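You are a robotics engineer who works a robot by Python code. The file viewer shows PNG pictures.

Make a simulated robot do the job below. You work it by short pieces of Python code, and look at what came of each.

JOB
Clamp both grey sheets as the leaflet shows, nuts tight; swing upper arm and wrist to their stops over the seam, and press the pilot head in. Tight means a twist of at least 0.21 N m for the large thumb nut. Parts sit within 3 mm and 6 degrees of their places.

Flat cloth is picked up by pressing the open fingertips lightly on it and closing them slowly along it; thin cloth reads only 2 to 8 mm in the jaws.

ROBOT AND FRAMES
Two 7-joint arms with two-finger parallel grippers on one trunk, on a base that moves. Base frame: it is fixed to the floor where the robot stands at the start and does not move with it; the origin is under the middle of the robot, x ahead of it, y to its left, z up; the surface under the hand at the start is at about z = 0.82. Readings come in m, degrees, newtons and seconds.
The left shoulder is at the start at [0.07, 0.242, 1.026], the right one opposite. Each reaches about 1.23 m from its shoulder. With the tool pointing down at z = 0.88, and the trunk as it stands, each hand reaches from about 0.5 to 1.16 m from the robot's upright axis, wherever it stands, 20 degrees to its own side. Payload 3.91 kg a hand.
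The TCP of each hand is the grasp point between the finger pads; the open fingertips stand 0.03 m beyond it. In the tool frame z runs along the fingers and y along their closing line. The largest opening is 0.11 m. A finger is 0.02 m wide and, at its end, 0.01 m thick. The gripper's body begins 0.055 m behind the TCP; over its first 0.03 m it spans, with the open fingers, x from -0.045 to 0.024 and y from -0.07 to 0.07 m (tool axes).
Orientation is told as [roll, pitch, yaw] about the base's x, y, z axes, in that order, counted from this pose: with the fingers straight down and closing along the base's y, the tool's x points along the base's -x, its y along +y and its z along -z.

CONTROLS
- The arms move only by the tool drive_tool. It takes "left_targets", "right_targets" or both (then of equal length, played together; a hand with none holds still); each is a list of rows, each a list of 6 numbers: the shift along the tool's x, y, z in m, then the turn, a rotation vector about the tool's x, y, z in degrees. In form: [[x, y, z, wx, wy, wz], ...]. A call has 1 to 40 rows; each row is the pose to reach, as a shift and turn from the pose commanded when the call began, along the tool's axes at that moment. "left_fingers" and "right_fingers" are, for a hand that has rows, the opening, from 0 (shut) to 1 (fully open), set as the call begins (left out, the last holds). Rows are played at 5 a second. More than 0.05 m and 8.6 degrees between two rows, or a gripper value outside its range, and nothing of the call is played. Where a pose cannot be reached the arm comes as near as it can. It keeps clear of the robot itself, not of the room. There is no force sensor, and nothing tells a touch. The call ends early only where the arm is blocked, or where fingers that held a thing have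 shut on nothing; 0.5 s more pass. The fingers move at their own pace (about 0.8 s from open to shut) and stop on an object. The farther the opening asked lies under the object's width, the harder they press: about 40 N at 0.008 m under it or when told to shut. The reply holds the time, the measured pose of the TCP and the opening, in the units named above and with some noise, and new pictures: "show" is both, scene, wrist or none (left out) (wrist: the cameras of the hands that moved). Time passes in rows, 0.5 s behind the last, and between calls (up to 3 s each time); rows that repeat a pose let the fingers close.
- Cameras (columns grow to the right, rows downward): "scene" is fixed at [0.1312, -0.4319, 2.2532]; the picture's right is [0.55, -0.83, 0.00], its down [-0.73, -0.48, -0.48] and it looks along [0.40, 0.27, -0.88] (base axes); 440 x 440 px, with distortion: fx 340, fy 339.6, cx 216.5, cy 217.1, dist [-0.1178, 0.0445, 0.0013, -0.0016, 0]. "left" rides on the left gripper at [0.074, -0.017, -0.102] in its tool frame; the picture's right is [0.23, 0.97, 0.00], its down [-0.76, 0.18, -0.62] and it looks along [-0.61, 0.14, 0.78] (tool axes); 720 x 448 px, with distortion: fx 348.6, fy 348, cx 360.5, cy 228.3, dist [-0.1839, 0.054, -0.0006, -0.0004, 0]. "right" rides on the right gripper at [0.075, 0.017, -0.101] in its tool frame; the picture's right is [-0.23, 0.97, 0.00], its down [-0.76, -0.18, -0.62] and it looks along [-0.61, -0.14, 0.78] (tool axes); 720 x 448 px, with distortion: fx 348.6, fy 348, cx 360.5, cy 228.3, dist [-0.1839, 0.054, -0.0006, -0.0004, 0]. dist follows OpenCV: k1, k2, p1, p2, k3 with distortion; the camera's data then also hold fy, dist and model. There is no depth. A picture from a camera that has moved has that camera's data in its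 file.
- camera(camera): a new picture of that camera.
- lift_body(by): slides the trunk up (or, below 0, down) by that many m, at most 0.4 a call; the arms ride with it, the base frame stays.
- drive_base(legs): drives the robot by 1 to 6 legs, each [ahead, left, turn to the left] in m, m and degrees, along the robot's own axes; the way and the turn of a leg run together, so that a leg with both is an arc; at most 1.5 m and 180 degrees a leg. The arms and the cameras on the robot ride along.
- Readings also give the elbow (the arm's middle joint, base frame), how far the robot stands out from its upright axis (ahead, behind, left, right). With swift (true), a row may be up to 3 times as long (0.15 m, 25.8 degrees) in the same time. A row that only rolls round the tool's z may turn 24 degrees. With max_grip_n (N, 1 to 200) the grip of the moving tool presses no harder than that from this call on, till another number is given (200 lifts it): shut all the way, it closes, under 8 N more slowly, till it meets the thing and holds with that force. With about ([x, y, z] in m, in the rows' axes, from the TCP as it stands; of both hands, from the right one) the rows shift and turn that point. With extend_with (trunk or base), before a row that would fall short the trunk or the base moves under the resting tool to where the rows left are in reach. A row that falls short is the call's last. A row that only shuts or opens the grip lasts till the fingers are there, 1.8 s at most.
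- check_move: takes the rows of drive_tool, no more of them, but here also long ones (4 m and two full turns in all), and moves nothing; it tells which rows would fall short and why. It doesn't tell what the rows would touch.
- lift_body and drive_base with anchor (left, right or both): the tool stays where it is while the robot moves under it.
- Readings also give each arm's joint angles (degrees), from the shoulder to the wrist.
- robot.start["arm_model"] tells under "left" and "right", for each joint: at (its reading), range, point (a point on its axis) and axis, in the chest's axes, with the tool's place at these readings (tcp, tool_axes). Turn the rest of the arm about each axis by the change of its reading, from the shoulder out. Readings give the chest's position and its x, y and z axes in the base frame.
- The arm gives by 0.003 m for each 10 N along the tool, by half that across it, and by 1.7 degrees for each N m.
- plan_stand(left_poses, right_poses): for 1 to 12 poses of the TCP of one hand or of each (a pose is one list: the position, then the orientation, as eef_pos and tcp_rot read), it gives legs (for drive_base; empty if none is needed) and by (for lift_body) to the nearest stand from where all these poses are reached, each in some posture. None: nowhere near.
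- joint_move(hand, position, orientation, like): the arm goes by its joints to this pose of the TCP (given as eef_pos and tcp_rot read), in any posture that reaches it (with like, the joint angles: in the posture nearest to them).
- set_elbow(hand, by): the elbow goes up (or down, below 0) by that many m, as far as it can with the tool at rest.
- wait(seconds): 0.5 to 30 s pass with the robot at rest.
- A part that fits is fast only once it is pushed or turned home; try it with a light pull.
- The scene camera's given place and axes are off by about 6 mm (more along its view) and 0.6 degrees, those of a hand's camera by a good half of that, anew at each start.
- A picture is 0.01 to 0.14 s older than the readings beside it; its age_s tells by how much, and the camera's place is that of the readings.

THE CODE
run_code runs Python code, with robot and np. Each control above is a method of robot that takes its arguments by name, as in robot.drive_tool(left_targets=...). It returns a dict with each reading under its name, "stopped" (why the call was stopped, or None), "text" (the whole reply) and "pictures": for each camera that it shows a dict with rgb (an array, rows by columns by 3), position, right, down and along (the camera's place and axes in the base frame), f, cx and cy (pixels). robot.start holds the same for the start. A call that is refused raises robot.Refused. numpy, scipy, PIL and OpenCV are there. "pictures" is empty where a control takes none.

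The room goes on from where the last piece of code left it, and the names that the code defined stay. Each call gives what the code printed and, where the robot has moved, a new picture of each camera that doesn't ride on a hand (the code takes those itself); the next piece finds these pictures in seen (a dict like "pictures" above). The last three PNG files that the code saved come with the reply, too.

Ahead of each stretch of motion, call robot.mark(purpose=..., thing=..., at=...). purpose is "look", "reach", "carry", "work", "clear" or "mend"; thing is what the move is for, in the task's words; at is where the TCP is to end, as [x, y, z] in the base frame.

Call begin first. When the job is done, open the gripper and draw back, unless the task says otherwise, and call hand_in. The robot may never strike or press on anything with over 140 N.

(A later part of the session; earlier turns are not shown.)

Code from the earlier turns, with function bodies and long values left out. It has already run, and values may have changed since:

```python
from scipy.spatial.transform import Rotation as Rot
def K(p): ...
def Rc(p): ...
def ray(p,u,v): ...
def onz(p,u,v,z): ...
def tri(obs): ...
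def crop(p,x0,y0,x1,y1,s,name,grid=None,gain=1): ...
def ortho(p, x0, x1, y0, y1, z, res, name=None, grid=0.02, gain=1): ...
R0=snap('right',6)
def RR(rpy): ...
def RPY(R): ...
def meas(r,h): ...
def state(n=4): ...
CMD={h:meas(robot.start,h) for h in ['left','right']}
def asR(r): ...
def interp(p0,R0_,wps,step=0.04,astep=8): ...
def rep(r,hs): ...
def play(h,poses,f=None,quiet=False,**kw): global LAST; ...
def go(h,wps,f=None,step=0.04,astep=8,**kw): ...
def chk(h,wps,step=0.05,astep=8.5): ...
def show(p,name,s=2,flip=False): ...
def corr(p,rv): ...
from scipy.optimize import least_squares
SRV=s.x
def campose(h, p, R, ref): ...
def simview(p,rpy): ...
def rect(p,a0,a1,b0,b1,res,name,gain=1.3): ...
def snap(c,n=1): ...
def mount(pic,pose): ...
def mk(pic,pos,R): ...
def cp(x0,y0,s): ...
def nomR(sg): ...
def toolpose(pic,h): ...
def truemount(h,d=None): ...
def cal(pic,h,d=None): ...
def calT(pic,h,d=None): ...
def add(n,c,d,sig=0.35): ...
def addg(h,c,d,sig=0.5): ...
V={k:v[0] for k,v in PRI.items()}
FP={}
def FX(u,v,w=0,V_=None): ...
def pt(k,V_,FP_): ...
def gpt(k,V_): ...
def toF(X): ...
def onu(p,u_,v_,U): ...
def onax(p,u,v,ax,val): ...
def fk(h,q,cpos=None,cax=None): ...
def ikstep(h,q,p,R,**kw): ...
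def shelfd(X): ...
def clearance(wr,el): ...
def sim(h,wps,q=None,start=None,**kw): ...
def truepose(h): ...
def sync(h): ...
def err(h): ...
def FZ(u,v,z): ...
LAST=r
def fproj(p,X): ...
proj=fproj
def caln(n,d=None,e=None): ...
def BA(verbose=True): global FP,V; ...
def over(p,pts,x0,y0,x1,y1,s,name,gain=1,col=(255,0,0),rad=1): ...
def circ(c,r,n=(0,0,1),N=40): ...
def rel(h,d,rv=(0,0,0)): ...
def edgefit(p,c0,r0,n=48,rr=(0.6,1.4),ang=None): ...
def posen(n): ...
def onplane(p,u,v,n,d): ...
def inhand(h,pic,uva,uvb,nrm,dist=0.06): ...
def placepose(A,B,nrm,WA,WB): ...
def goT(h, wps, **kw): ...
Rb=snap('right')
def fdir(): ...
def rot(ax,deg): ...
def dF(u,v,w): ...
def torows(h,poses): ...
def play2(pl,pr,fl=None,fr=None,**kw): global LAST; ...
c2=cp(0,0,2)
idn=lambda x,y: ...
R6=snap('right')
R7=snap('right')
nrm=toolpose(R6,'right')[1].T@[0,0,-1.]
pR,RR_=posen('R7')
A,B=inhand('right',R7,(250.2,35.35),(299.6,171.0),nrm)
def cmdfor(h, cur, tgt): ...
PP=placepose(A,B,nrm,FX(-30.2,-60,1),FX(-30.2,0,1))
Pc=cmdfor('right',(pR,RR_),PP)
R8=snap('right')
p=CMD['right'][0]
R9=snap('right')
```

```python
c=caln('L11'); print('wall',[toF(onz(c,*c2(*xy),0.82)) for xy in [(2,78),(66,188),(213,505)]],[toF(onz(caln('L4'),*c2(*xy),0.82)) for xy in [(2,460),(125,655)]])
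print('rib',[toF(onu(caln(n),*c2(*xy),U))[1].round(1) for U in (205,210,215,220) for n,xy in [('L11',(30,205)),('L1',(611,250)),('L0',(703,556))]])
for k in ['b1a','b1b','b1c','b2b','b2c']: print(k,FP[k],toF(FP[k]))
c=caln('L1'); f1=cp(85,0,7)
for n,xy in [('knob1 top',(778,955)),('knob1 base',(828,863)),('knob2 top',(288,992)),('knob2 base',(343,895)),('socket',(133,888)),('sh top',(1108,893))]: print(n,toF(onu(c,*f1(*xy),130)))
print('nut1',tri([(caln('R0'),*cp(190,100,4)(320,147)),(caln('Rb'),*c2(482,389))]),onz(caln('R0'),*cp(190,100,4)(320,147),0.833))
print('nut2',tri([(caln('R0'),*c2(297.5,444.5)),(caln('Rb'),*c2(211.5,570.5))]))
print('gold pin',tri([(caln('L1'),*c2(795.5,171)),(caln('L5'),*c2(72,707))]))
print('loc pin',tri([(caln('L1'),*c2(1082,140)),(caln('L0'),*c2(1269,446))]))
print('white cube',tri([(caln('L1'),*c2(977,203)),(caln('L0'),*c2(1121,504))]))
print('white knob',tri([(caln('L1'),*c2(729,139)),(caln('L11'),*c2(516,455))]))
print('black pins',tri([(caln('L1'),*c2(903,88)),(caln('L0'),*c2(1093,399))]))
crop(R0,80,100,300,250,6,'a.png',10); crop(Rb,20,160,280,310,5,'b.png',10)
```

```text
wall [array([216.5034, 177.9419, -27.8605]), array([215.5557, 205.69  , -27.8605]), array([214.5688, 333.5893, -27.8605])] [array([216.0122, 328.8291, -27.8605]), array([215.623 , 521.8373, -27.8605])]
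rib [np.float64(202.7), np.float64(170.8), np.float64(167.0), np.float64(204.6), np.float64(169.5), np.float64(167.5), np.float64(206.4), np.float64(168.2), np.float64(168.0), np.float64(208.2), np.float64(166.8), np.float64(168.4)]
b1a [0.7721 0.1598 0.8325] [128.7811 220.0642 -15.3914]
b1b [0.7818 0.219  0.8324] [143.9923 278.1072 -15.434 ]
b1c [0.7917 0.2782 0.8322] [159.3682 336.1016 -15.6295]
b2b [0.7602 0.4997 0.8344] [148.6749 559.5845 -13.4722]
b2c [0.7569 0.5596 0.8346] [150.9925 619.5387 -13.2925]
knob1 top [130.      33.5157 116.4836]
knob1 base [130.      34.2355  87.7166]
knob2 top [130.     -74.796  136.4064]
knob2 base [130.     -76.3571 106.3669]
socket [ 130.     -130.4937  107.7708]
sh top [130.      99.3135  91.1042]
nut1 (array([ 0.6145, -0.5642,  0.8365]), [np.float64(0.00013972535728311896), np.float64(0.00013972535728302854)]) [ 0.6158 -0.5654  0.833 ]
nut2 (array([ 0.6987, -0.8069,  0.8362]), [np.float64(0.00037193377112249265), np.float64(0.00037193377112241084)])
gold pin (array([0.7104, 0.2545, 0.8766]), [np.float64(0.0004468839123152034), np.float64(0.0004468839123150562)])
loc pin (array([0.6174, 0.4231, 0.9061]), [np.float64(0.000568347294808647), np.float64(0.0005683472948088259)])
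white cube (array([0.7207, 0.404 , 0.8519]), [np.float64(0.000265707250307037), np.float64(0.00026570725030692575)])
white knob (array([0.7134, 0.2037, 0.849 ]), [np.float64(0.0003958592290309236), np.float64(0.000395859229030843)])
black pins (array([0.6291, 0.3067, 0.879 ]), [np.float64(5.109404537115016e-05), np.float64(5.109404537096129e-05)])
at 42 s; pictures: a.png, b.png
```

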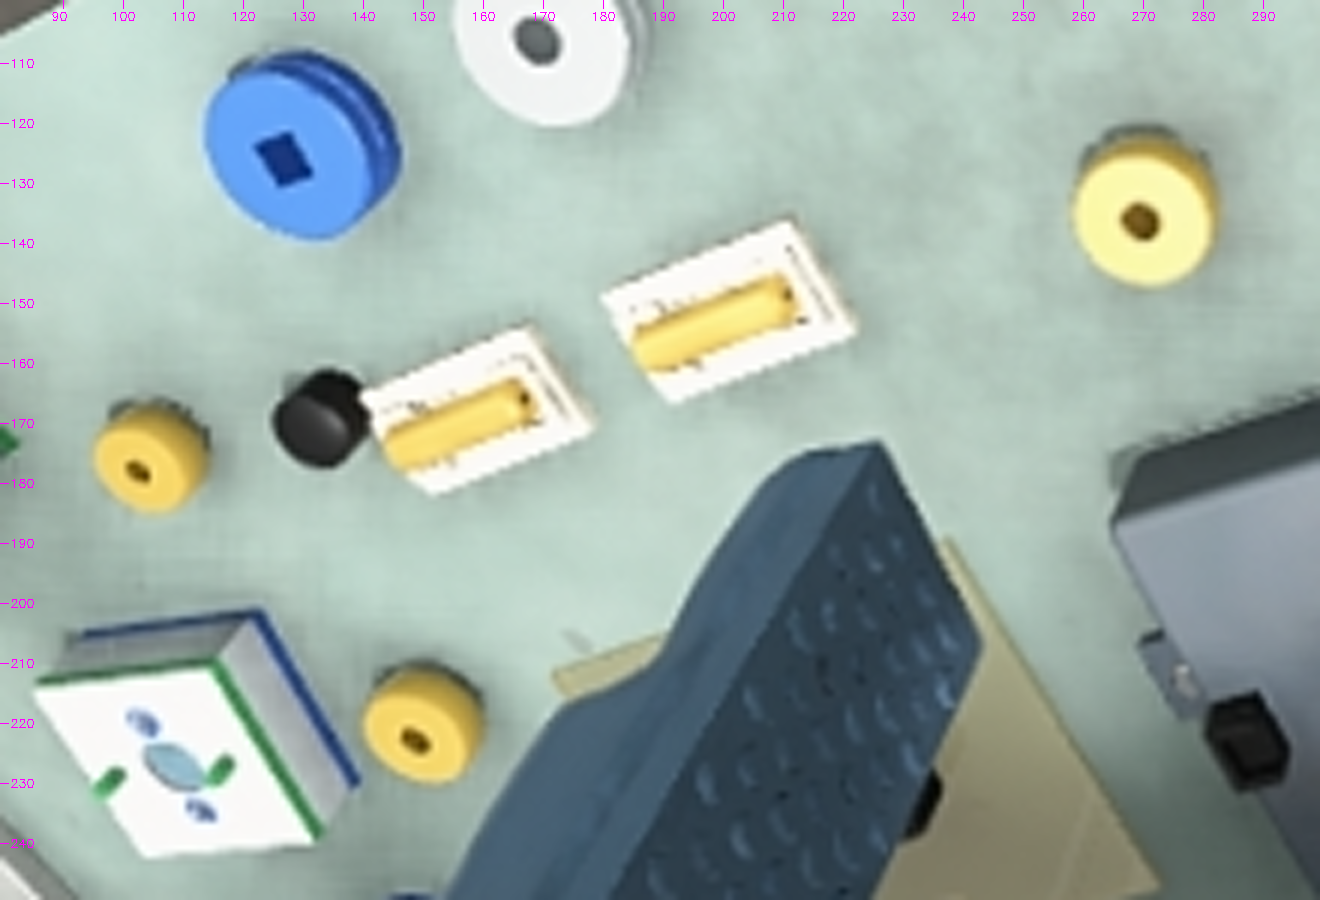

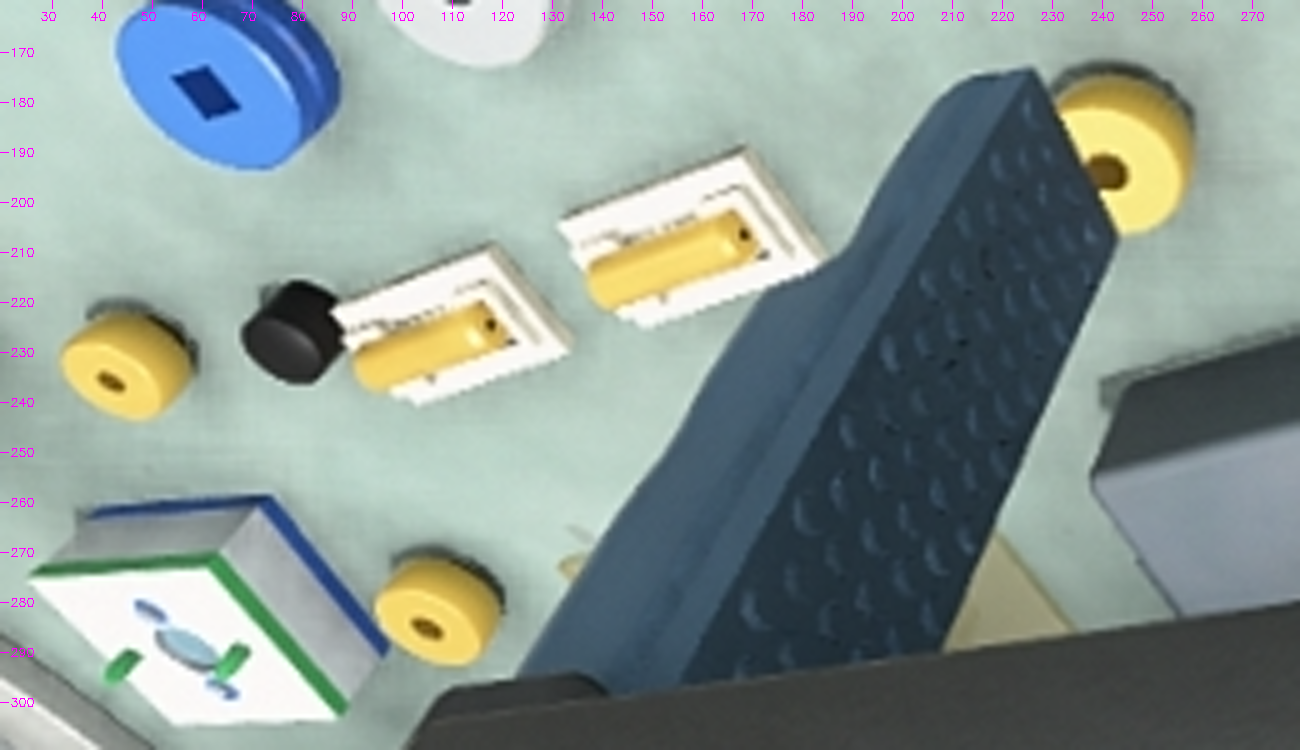

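```python
def both(h):
    p,R=truepose(h); p2,R2=meas(LAST,h); return (p+p2)/2,Rot.from_matrix([R,R2]).mean().as_matrix()
def sync(h,g=0.8):
    p,R=both(h); d=p-CMD[h][0]; rv=Rot.from_matrix(R@CMD[h][1].T).as_rotvec()
    print('sync',h,(d*1000).round(2),np.degrees(rv).round(2)); CMD[h]=(CMD[h][0]+g*d,Rot.from_rotvec(g*rv).as_matrix()@CMD[h][1])
def err(h):
    p,R=both(h); print('err',h,((p-CMD[h][0])*1000).round(2),Rot.from_matrix(R@CMD[h][1].T).as_rotvec(degrees=True).round(2),'F',toF(p).round(1),'z',round(p[2],4)); return p,R
robot.mark(purpose='clear',thing='grey sheet',at=FZ(-60,0,0.91).tolist())
r=go('right',[CMD['right']],f=0.014)
r=go('right',[(CMD['right'][0]+[0,0,0.024],None,0.008)]); sync('right')
R10=snap('right')
d1=FP['b1a']-FP['b1c']; d1[2]=0; d1/=np.linalg.norm(d1); yaw1=np.degrees(np.arctan2(-d1[1],-d1[0])); print(yaw1)
GB=FP['b1b']+0.008*d1; GB[2]=0.8525
N1=np.array([0.615,-0.5645,0.835])
robot.mark(purpose='reach',thing='yellow clamp bar',at=GB.tolist())
pl=interp(*CMD['left'],[(FZ(110,228,0.895),[0,0,83]),(GB+[0,0,0.026],[0,0,yaw1])],0.012)
wr=[(FZ(-85,-30,0.93),[0,0,-235]),(FZ(-110,-220,0.935),[0,0,-130]),(N1+[0,0,0.075],[0,0,-5])]
try:
    r=play2(pl,interp(*CMD['right'],wr,0.04,16),fl=0.04,fr=0.05)
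except robot.Refused as e:
    print(e); r=play2(pl,interp(*CMD['right'],wr,0.04,8.5),fl=0.04,fr=0.05)
err('left');err('right')
L12=snap('left'); show(L12,'a.png'); R11=snap('right'); show(R11,'b.png')
```

```text
right t 43.1 pos [ 0.6095 -0.077   0.8827] rot [-0.1, -0.2, 95.2] w 0.0144 err mm [-2.1  1.5  1.4] deg [-0.  -0.2  0.1] 
   q [-43.8, 146.1, 58.2, 119.9, -58.0, 71.0, 154.7] elbow [0.4059, -0.5197, 1.2206] chest [0.0079, 0.0019, 0.8968]
right t 44.2 pos [ 0.6095 -0.077   0.9071] rot [-0.1, -0.2, 95.2] w 0.0144 err mm [-2.1  1.5  1.8] deg [-0.  -0.2  0.1] 
   q [-42.7, 145.9, 59.4, 119.0, -56.4, 72.9, 153.9] elbow [0.3993, -0.5208, 1.2253] chest [0.0077, 0.0019, 0.8965]
sync right [-1.76  0.24  1.44] [-0.01 -0.15  0.11]
80.59819258435954
row 1 steps farther than a row can; nothing moved
left t 51.7 pos [0.7804 0.2105 0.8782] rot [-0.2, 0.0, 80.7] w 0.0403 err mm [-0.1 -0.6 -0.3] deg [-0.  -0.2  0.1] 
   q [102.7, 45.1, -88.0, 100.1, -79.6, 98.8, -43.3] elbow [0.4684, 0.5994, 0.9882] chest [0.0066, -0.0025, 0.8979]
right t 51.7 pos [ 0.6163 -0.5638  0.9111] rot [0.0, -0.1, -5.0] w 0.0506 err mm [1.3 0.7 1.1] deg [-0.  -0.1 -0. ] 
   q [-44.1, 100.2, 62.4, 109.9, -77.1, 103.6, -145.3] elbow [0.1701, -0.7655, 0.9781] chest [0.0066, -0.0025, 0.8979]
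err left [-0.24 -0.84  0.24] [ 0.01 -0.13  0.18] F [141.6 269.6  30.9] z 0.8787
err right [0.75 0.55 0.88] [-0.04 -0.14 -0.06] F [ -94.6 -485.9   63. ] z 0.9109
at 52 s; pictures: scene, a.png, b.png
```

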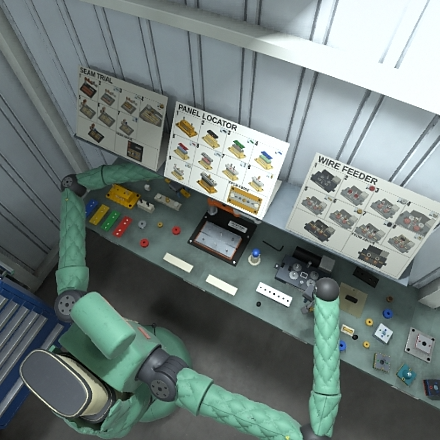

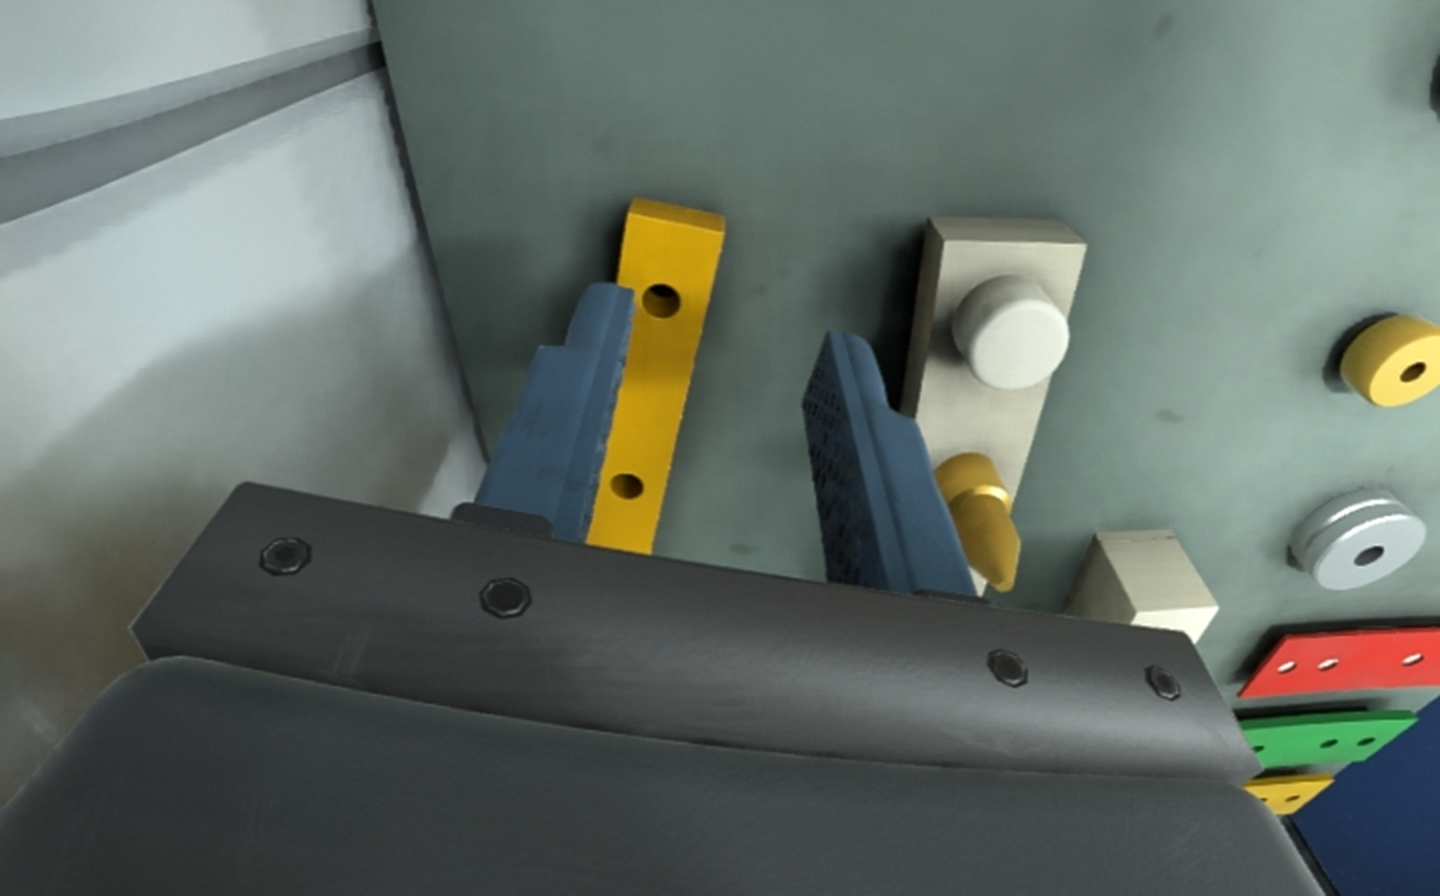

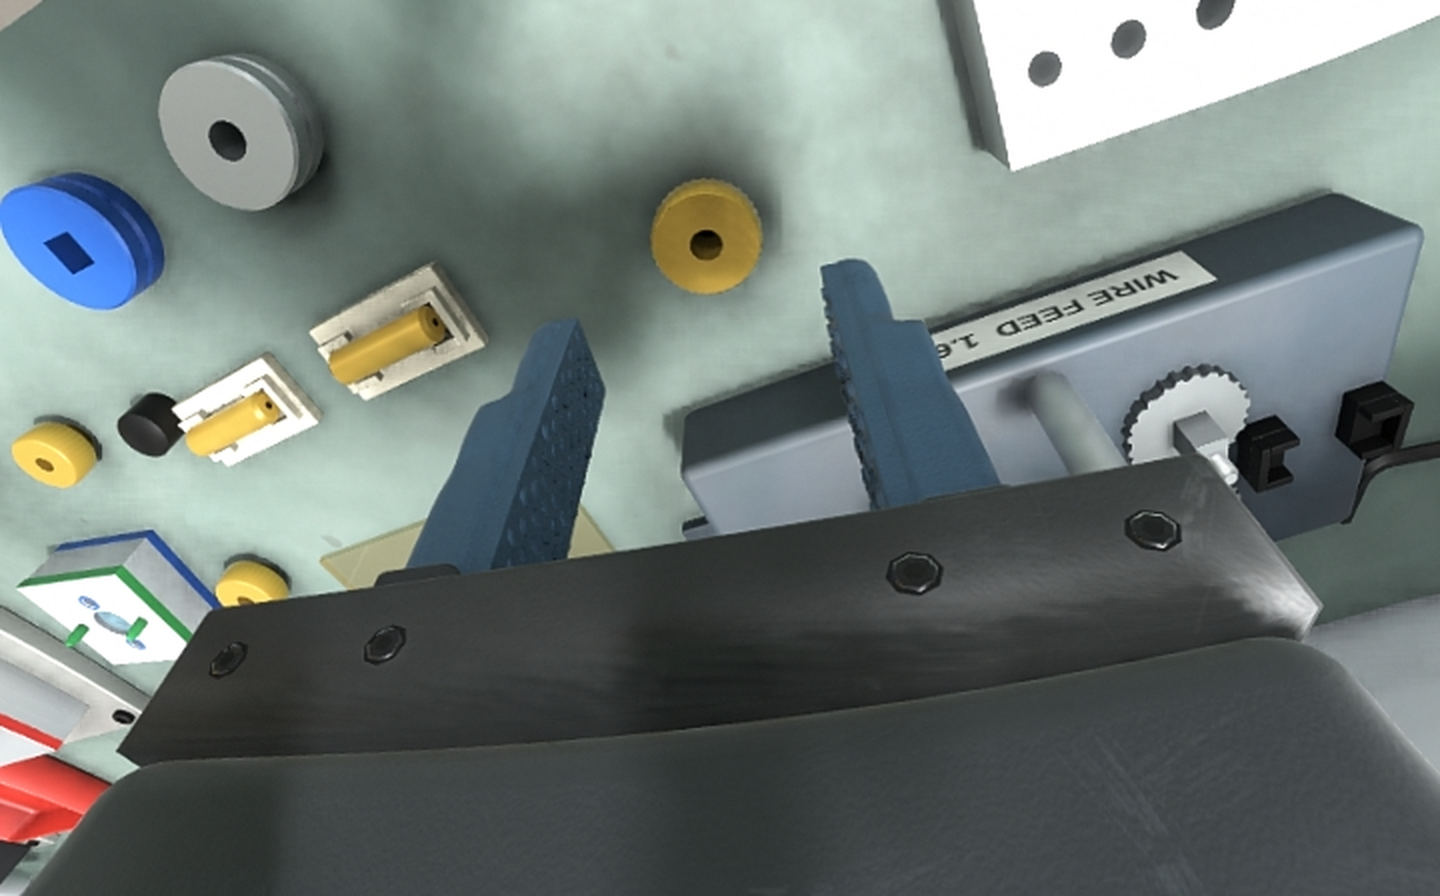

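```python
L12=snap('left'); c=cal(L12,'left')
print(proj(c,[FP['b1a'],FP['b1b'],FP['b1c'],FP['spot'],[0.7134,0.2037,0.849]])*2)
print([onz(c,*c2(*xy),0.8323) for xy in [(661,300),(627,486)]])
S3=corr(snap('scene'),SRV); ortho(S3,0.5,0.86,0.0,0.66,0.83,0.00045,'c.png',0.05,1.3)
```

```text
[[ 778.4315   98.0894]
 [ 713.4257  344.0465]
 [ 668.8121  514.1863]
 [1158.792    26.7575]
 [1017.3108  343.7341]]
[array([0.7953, 0.2076, 0.8323]), array([0.8044, 0.2674, 0.8323])]
at 52 s; pictures: c.png
```

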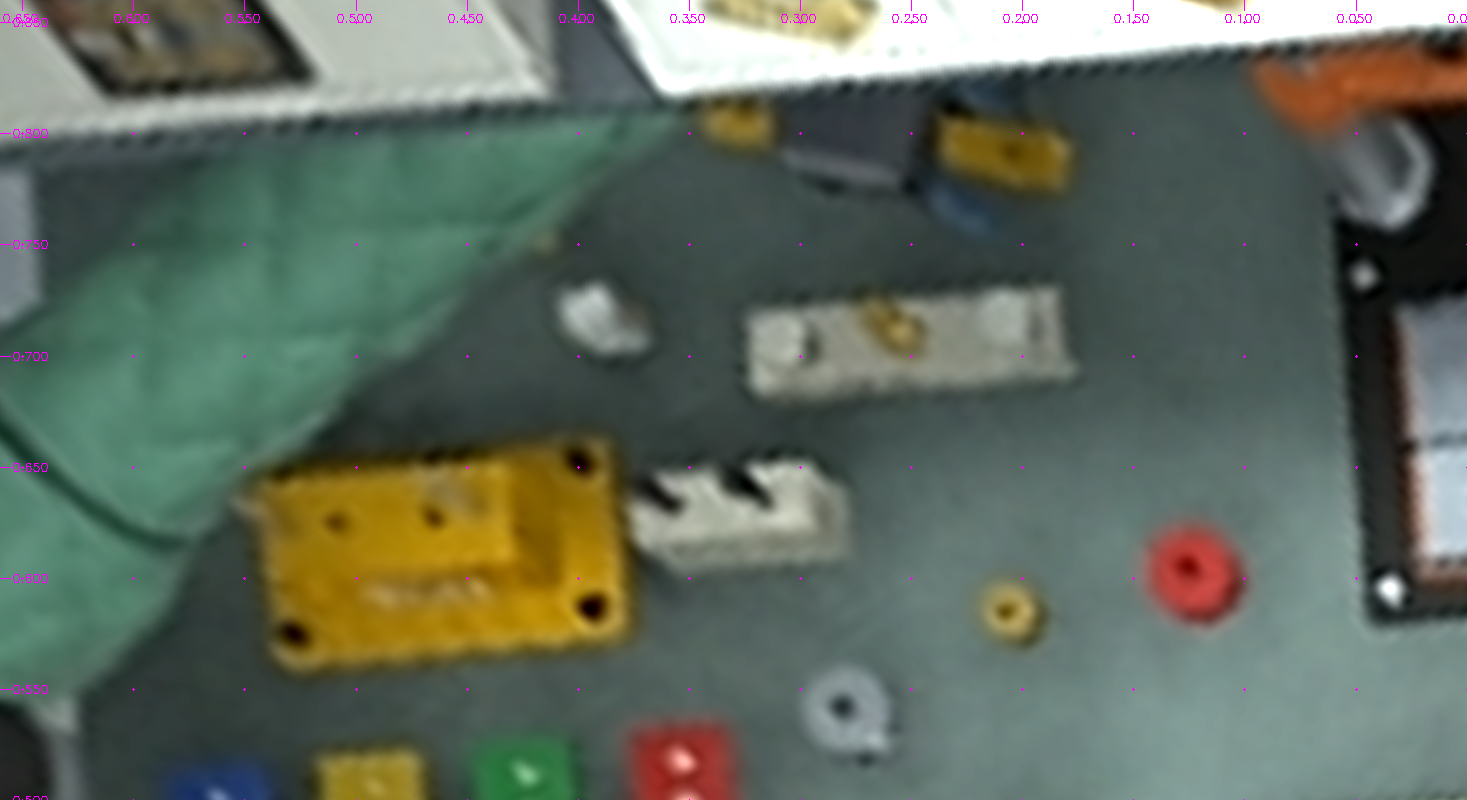

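```python
ha,hb=[onz(c,*edgefit(L12,c2(*xy),r0)[0],0.8325) for xy,r0 in [((661,300),9),((627,486),7.3)]]
print(toF(ha),toF(hb),np.linalg.norm(ha-hb))
print('block top edge',[toF(onz(c,*c2(*xy),0.836)) for xy in [(945,240),(916,415)]],'base',toF(onz(c,*c2(928,217),0.8205)))
print('wall',[toF(onz(c,*c2(*xy),0.8205)) for xy in [(376,20),(430,262),(485,455)]])
print('bar ends',[toF(onz(c,*c2(*xy),0.8325)) for xy in [(627,212),(725,231),(652,552),(588,543)]])
```

```text
[156.243  265.6936 -15.3605] [170.946  324.1318 -15.3605] 0.06025937246049254
block top edge [array([ 91.3375, 249.618 , -11.8605]), array([ 91.5646, 297.8693, -11.8605])] base [ 91.4577 249.7657 -27.3605]
wall [array([215.1185, 200.1189, -27.3605]), array([216.4487, 257.6652, -27.3605]), array([216.2965, 321.0547, -27.3605])]
bar ends [array([162.2744, 243.4404, -15.3605]), array([140.6361, 248.5992, -15.3605]), array([166.193 , 351.7883, -15.3605]), array([186.0215, 347.5073, -15.3605])]
at 52 s; pictures: none, as the robot has not moved
```

```python
GB=FZ(150,317,0.853)
robot.mark(purpose='reach',thing='yellow clamp bar',at=GB.tolist())
r=go('left',[(GB+[0,0,0.02],[0,0,91],0.017)],f=0.078); err('left')
L13=snap('left'); show(L13,'a.png')
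c=cal(L13,'left'); uv=proj(c,[ha,hb]); ee=[edgefit(L13,u,r0) for u,r0 in zip(uv,(11,9))]; print(uv,ee)
dev=max(np.linalg.norm(np.array(e[0])-u) for e,u in zip(ee,uv)); print(dev)
if dev<4 and all(14<e[1][0]<26 for e in ee):
    r=go('left',[(GB,None,0.007)]); err('left')
    r=go('left',[CMD['left']],f=0,max_grip_n=40); err('left')
    L14=snap('left'); show(L14,'b.png')
```

```text
left t 52.8 pos [0.785  0.257  0.8717] rot [0.2, 0.0, 91.3] w 0.0784 err mm [ 0.8 -1.3 -1.3] deg [-0.   0.2  0.3] 
   q [102.3, 48.6, -88.3, 99.6, -80.3, 99.1, -36.9] elbow [0.4493, 0.6245, 0.9814] chest [0.0065, -0.0022, 0.898]
err left [ 0.23 -0.99 -1.05] [0.06 0.14 0.3 ] F [150.1 316.   24.1] z 0.8719
[[364.3031  48.2044]
 [313.9167 171.2611]] [((364.89044189453125, 48.78815841674805), (23.53114128112793, 23.749691009521484), 164.8791046142578), ((314.71270751953125, 171.1087646484375), (17.594806671142578, 20.802425384521484), 105.67218017578125)]
0.828101617031109
left t 53.8 pos [0.7855 0.2556 0.8524] rot [0.1, -0.1, 91.1] w 0.0784 err mm [ 1.3 -2.7 -0.6] deg [0.1 0.1 0.1] 
   q [102.0, 48.8, -89.8, 100.2, -80.8, 97.4, -36.9] elbow [0.4438, 0.6235, 0.9762] chest [0.0059, -0.0013, 0.8965]
err left [ 1.29 -1.87 -0.36] [0.14 0.1  0.14] F [151.1 315.    4.8] z 0.8526
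left t 54.7 pos [0.7856 0.2558 0.8522] rot [0.2, -0.1, 91.1] w 0.0218 err mm [ 1.4 -2.5 -0.8] deg [0.1 0.2 0.1] 
   q [101.9, 48.8, -89.8, 100.1, -80.8, 97.5, -37.0] elbow [0.4459, 0.6257, 0.978] chest [0.0057, -0.0014, 0.8965]
err left [ 1.39 -1.69 -0.56] [0.14 0.18 0.14] F [151.2 315.2   4.6] z 0.8524
at 55 s; pictures: scene, a.png, b.png
```

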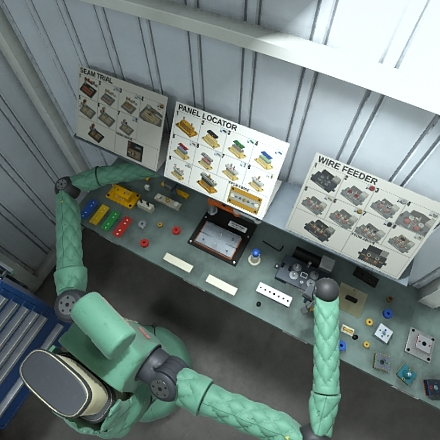

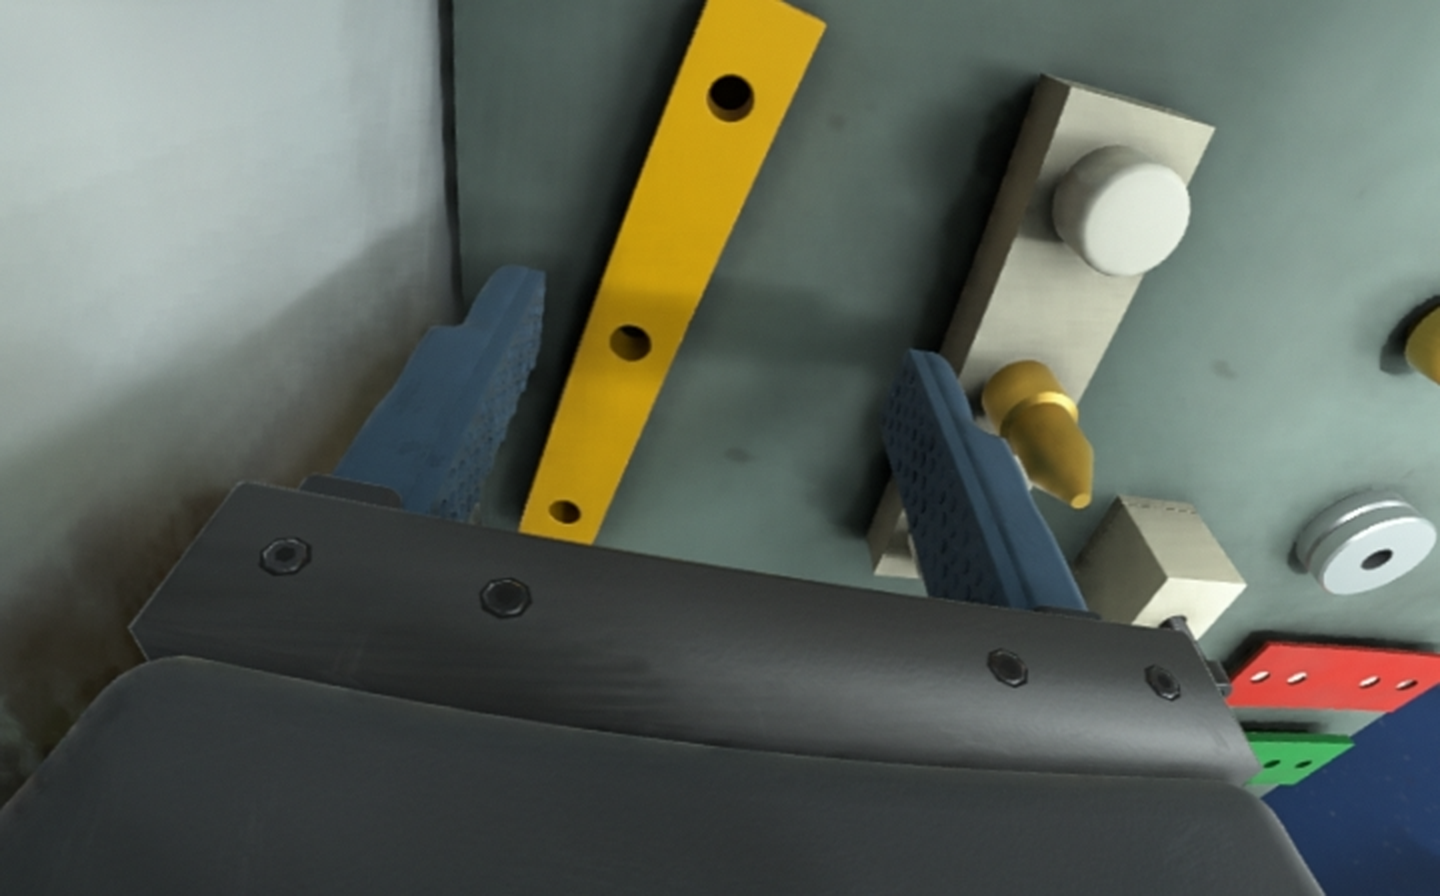

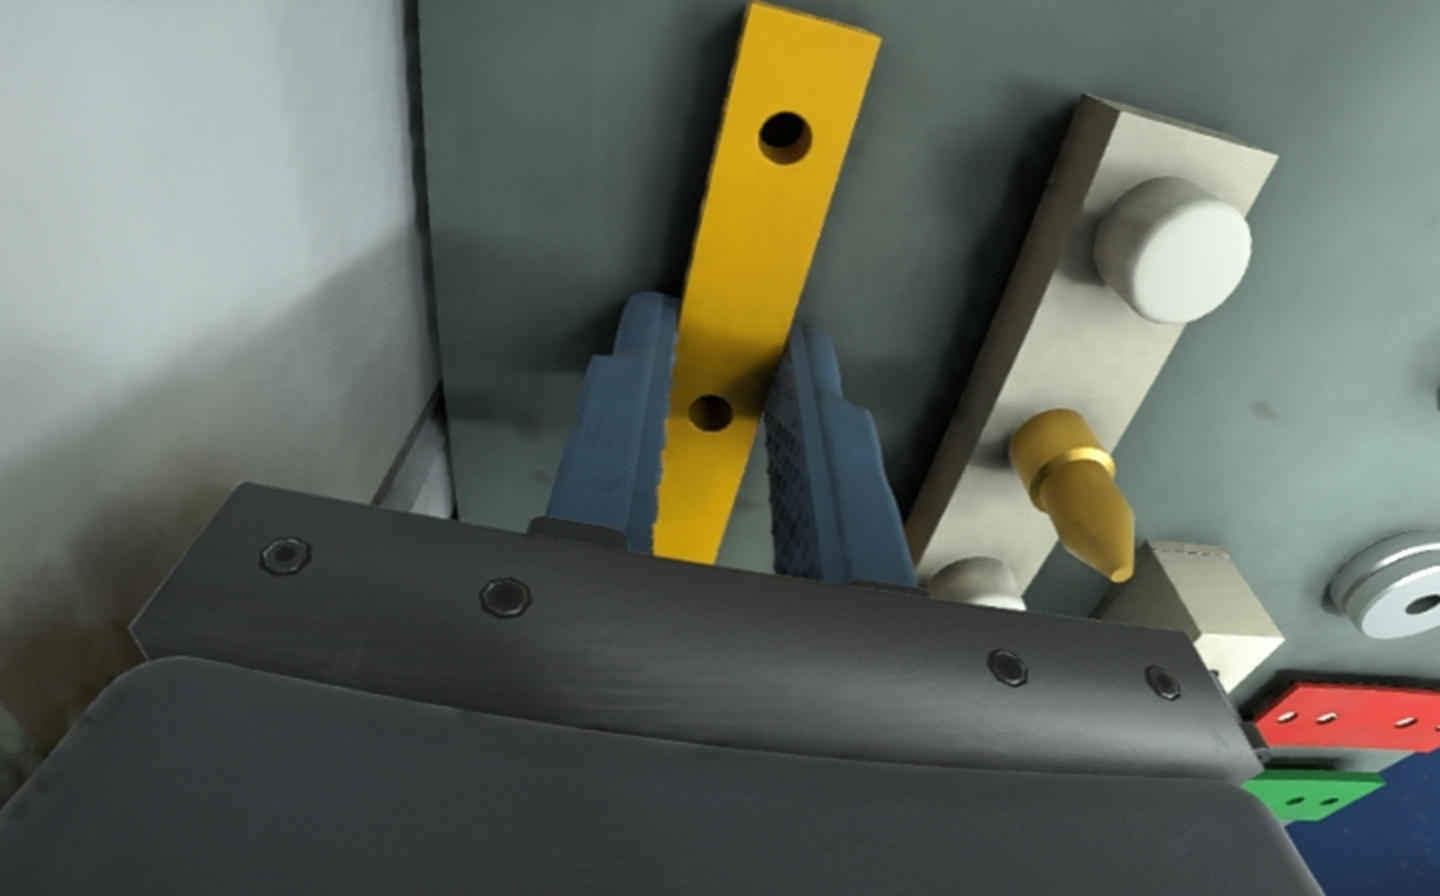

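```python
ea,eb=edgefit(L14,c2(785,138),13,rr=(0.85,1.2)),edgefit(L14,c2(711,413),10,rr=(0.8,1.25)); print(ea,eb)
nrm=both('left')[1].T@[0,0,-1.]
A,B=inhand('left',L14,ea[0],eb[0],nrm); print(A*1000,B*1000,nrm)
PP=placepose(A,B,nrm,FX(30,-60,13.5),FX(30,0,13.5)); print(toF(PP[0]),RPY(PP[1]))
sync('left',0.6)
robot.mark(purpose='carry',thing='yellow clamp bar',at=PP[0].tolist())
r=go('left',[(FZ(149,312,0.868),None,0.008),(FZ(140,230,0.895),None,0.03),(FZ(120,205,0.9),[0,0,93],0.03),(FZ(62,190,0.906),PP[1],0.03),(FZ(35,150,0.908),PP[1],0.03),(FZ(30,20,0.908),PP[1],0.033),(PP[0]+[0,0,0.0255],PP[1],0.014)]); err('left')
L15=snap('left'); show(L15,'a.png')
```

```text
((392.10064697265625, 68.76768493652344), (26.15567398071289, 27.013996124267578), 64.26388549804688) ((354.87689208984375, 206.2214813232422), (18.305072784423828, 22.150390625), 98.8788070678711)
[49.097  -0.2992 19.7241] [-10.9027  -0.2033  19.871 ] [ 0.0024 -0.0031  1.    ]
[ 29.8409 -10.951   33.3449] [ 0.1779 -0.14   95.2732]
sync left [ 1.39 -1.69 -0.56] [0.14 0.18 0.14]
left t 56.4 pos [0.7813 0.1807 0.8894] rot [0.4, -0.4, 91.0] w 0.0219 err mm [ 86.1 260.1 -17.3] deg [ 0.2  0.2 -4.3] 
   q [104.1, 42.2, -88.7, 99.0, -78.1, 99.1, -31.1] elbow [0.4823, 0.5794, 0.9993] chest [0.0057, -0.0011, 0.8966]
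STOPPED time: 56.4
left_eef_pos: [0.7813, 0.1807, 0.8894]
left_tcp_rot: [0.4, -0.4, 91.0]
left_width: 0.0219
left_joint angles: [104.1, 42.2, -88.7, 99.0, -78.1, 99.1, -31.1]
left_elbow: [0.4823, 0.5794, 0.9993]
right_eef_pos: [0.615, -0.5619, 0.9114]
right_tcp_rot: [0.0, -0.1, -5.0]
right_width: 0.0506
right_joint angles: [-44.0, 100.1, 62.4, 109.9, -77.1, 103.7, -145.3]
right_elbow: [0.1713, -0.7697, 0.9775]
left joints allow a turn about the tool's z of: [140.0, -210.0]
trunk travel left (down, up): [-0.342, 0.598]
robot x, y, heading: [-0.0013, -0.0015, -0.0]
stands out: [0.843, 0.27, 0.66, 0.855]
chest position: [0.0057, -0.0011, 0.8966]
chest axes: [[1.0, -0.0002, -0.0081], [0.0002, 1.0, 0.0014], [0.0081, -0.0014, 1.0]]
stopped in row 7 (left hand): the arm was blocked; the commanded pose is now the measured one
err left [ 0.22  0.64 -0.44] [ 0.07 -0.    0.06] F [140.2 240.6  41.1] z 0.889
at 56 s; pictures: scene, a.png
```

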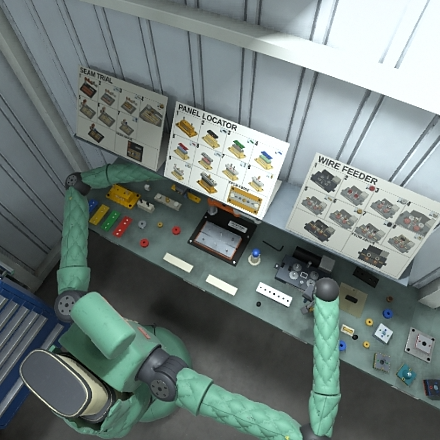

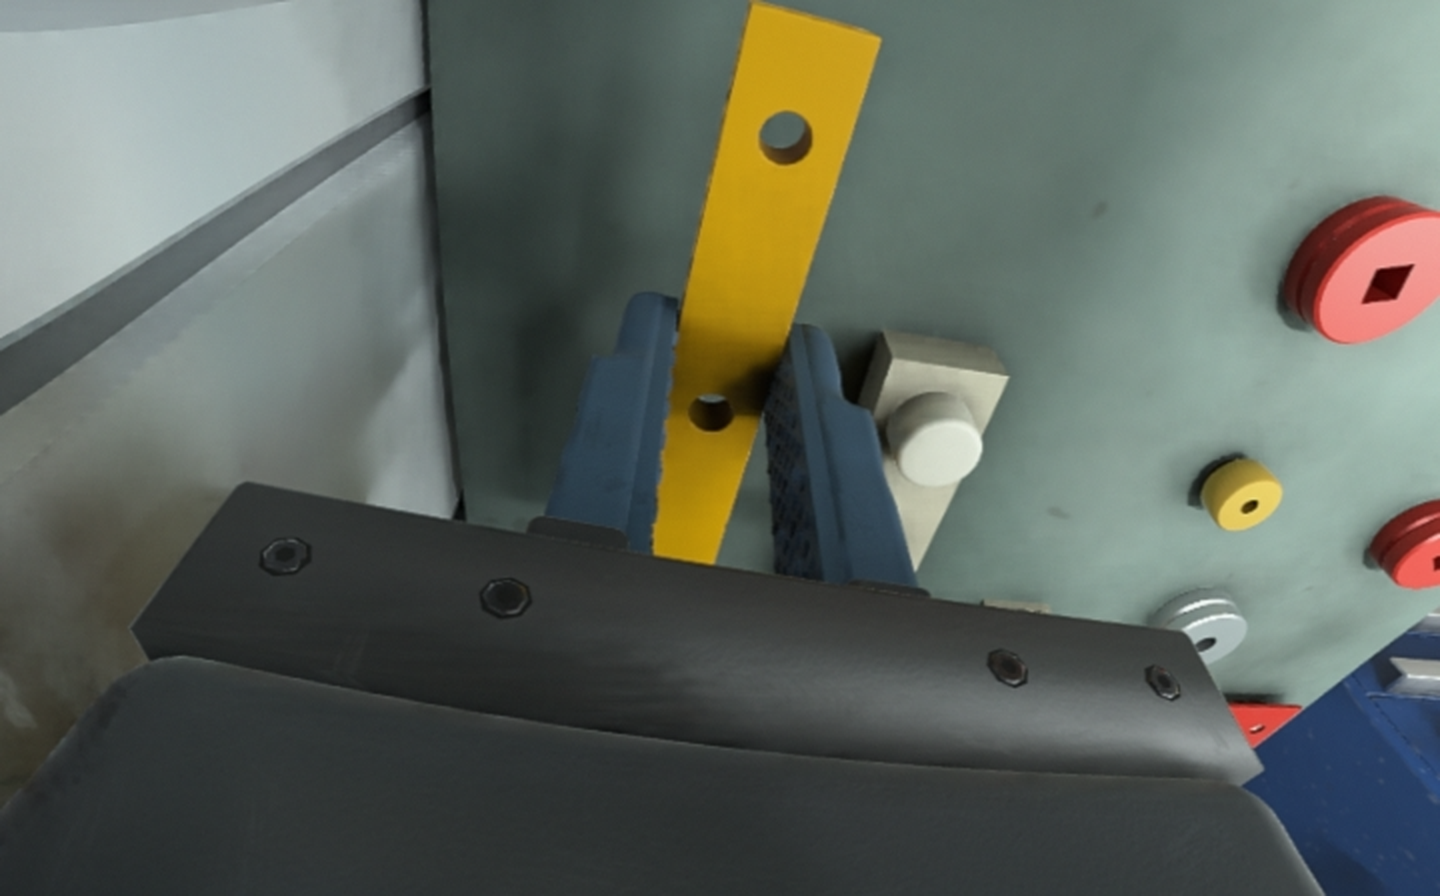

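```python
sync('left',1.0); eu,ev=fdir()
robot.mark(purpose='carry',thing='yellow clamp bar',at=PP[0].tolist())
r=go('left',[(FZ(122,240,0.903),rot(ev,-15)@RR([0,0,92]),0.008),(FZ(100,228,0.918),rot(ev,-22)@RR([0,0,93]),0.015),(FZ(55,205,0.918),rot(ev,-15)@PP[1],0.02),(FZ(32,150,0.909),rot(ev,-3)@PP[1],0.02),(FZ(30,20,0.908),PP[1],0.026),(PP[0]+[0,0,0.0255],PP[1],0.012)]); err('left')
L15=snap('left'); show(L15,'a.png')
```

```text
sync left [ 0.22  0.64 -0.44] [ 0.07 -0.    0.06]
left t 61.6 pos [ 0.6964 -0.0789  0.9082] rot [0.1, 0.1, 95.4] w 0.0219 err mm [1.2 0.5 1.5] deg [-0.2 -0.1  0.1] 
   q [105.8, 21.6, -86.5, 100.3, -74.2, 96.0, -4.5] elbow [0.5669, 0.4061, 1.039] chest [0.0066, -0.0036, 0.8958]
err left [0.11 0.87 1.74] [-0.22 -0.14  0.2 ] F [ 30.  -10.1  60.6] z 0.9084
at 62 s; pictures: scene, a.png
```

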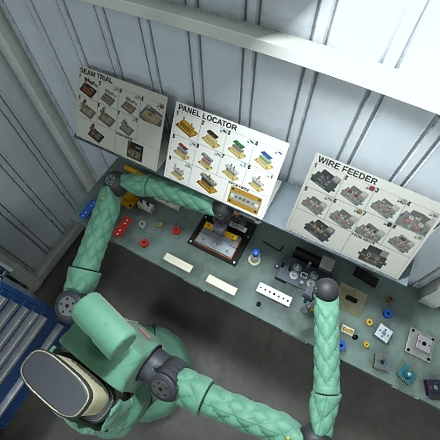

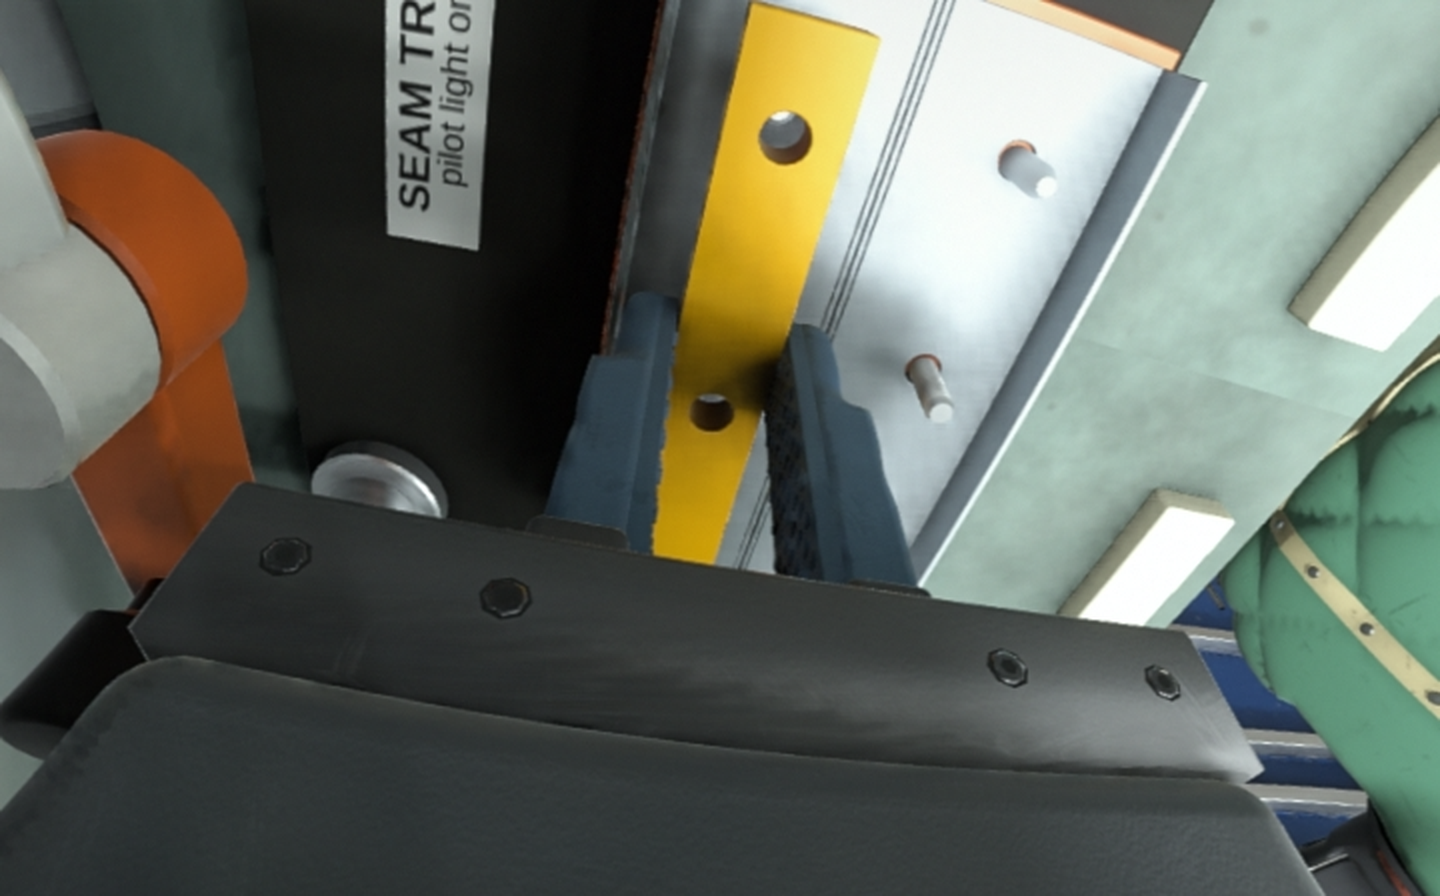

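```python
def locate(h,pic,obs,name=None):
    p0,R0_=both(h); t,M=truemount(h)
    def pose(e): return p0+e[:3]/1000,Rot.from_rotvec(e[3:],degrees=True).as_matrix()@R0_
    X=np.array([k if isinstance(k,np.ndarray) else pt(k,V,FP) for k,uv in obs]); U=np.array([uv for k,uv in obs])
    def f(e):
        p,R=pose(e); return np.concatenate([((proj(mk(pic,p+R@t,R@M),X)-U)/0.4).ravel(),e/np.array([1,1,1,.1,.1,.1])])
    s=least_squares(f,np.zeros(6),loss='soft_l1'); print('locate',s.x.round(2),'res px',(s.fun[:-6]*0.4).round(1))
    p,R=pose(s.x); return (p,R),mk(pic,p+R@t,R@M)
L15=snap('left')
e1,e2=edgefit(L15,c2(1046,186),5,rr=(0.6,1.3)),edgefit(L15,c2(941,412),5.5,rr=(0.6,1.3)); print(e1,e2)
cur,c=locate('left',L15,[(('t',-1,-1),e1[0]),(('t',-1,0),e2[0]),('lab1',c2(478,251)),('lab2',c2(387,235))])
ea,eb=edgefit(L15,c2(785,138),13,rr=(0.85,1.2)),edgefit(L15,c2(711,413),10,rr=(0.8,1.25)); print(ea,eb)
print(toF(cur[0]+cur[1]@A),toF(cur[0]+cur[1]@B))
over(c,[circ(FX(30,0,V['sh']),0.003),circ(FX(30,-60,V['ph']),0.0022),circ(cur[0]+cur[1]@A-[0,0,0.012],0.0047),circ(cur[0]+cur[1]@B-[0,0,0.012],0.0047)],330,40,440,230,6,'a.png')
```

```text
((522.8926391601562, 93.00819396972656), (9.388015747070312, 10.818264961242676), 51.331886291503906) ((470.2901306152344, 206.18653869628906), (9.652103424072266, 11.418107032775879), 77.30076599121094)
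locate [-0.5   0.17 -0.38  0.01 -0.03  0.07] res px [ 0.1  0.1 -0.1 -0.6  0.1  0.1 -0.1  0.3]
((392.2703857421875, 68.70692443847656), (26.356178283691406, 27.167572021484375), 46.53279495239258) ((355.2461853027344, 206.0278778076172), (18.932544708251953, 21.720439910888672), 96.58617401123047)
[ 29.9911 -59.0107  40.5554] [29.7091  0.9881 40.3222]
at 62 s; pictures: a.png
```

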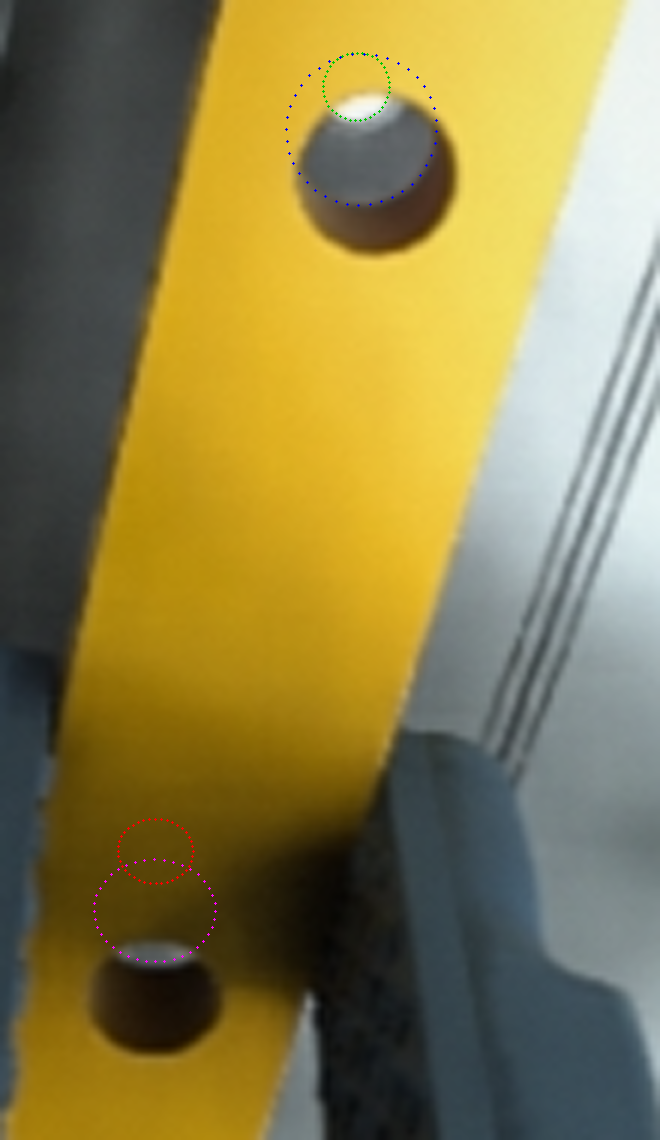

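```python
PP=placepose(A,B,nrm,FX(30.1,-60,13.5),FX(30.1,0,13.5)); Pc=cmdfor('left',cur,PP)
r=go('left',[(Pc[0]+[0,0,0.0225],Pc[1],0.003),(Pc[0]+[0,0,0.015],Pc[1],0.002),(Pc[0],Pc[1],0.004)]); err('left')
L16=snap('left'); show(L16,'a.png')
```

```text
left t 63.9 pos [ 0.6965 -0.0794  0.8823] rot [0.3, -0.2, 95.0] w 0.0217 err mm [0.8 1.1 2.5] deg [-0.2 -0.  -0. ] 
   q [104.2, 21.7, -87.4, 101.0, -75.6, 95.0, -4.7] elbow [0.5695, 0.4053, 1.0274] chest [0.0064, -0.0036, 0.8959]
err left [0.11 0.97 2.44] [-0.1  -0.08  0.02] F [ 30.4 -11.1  34.4] z 0.8823
at 64 s; pictures: scene, a.png
```

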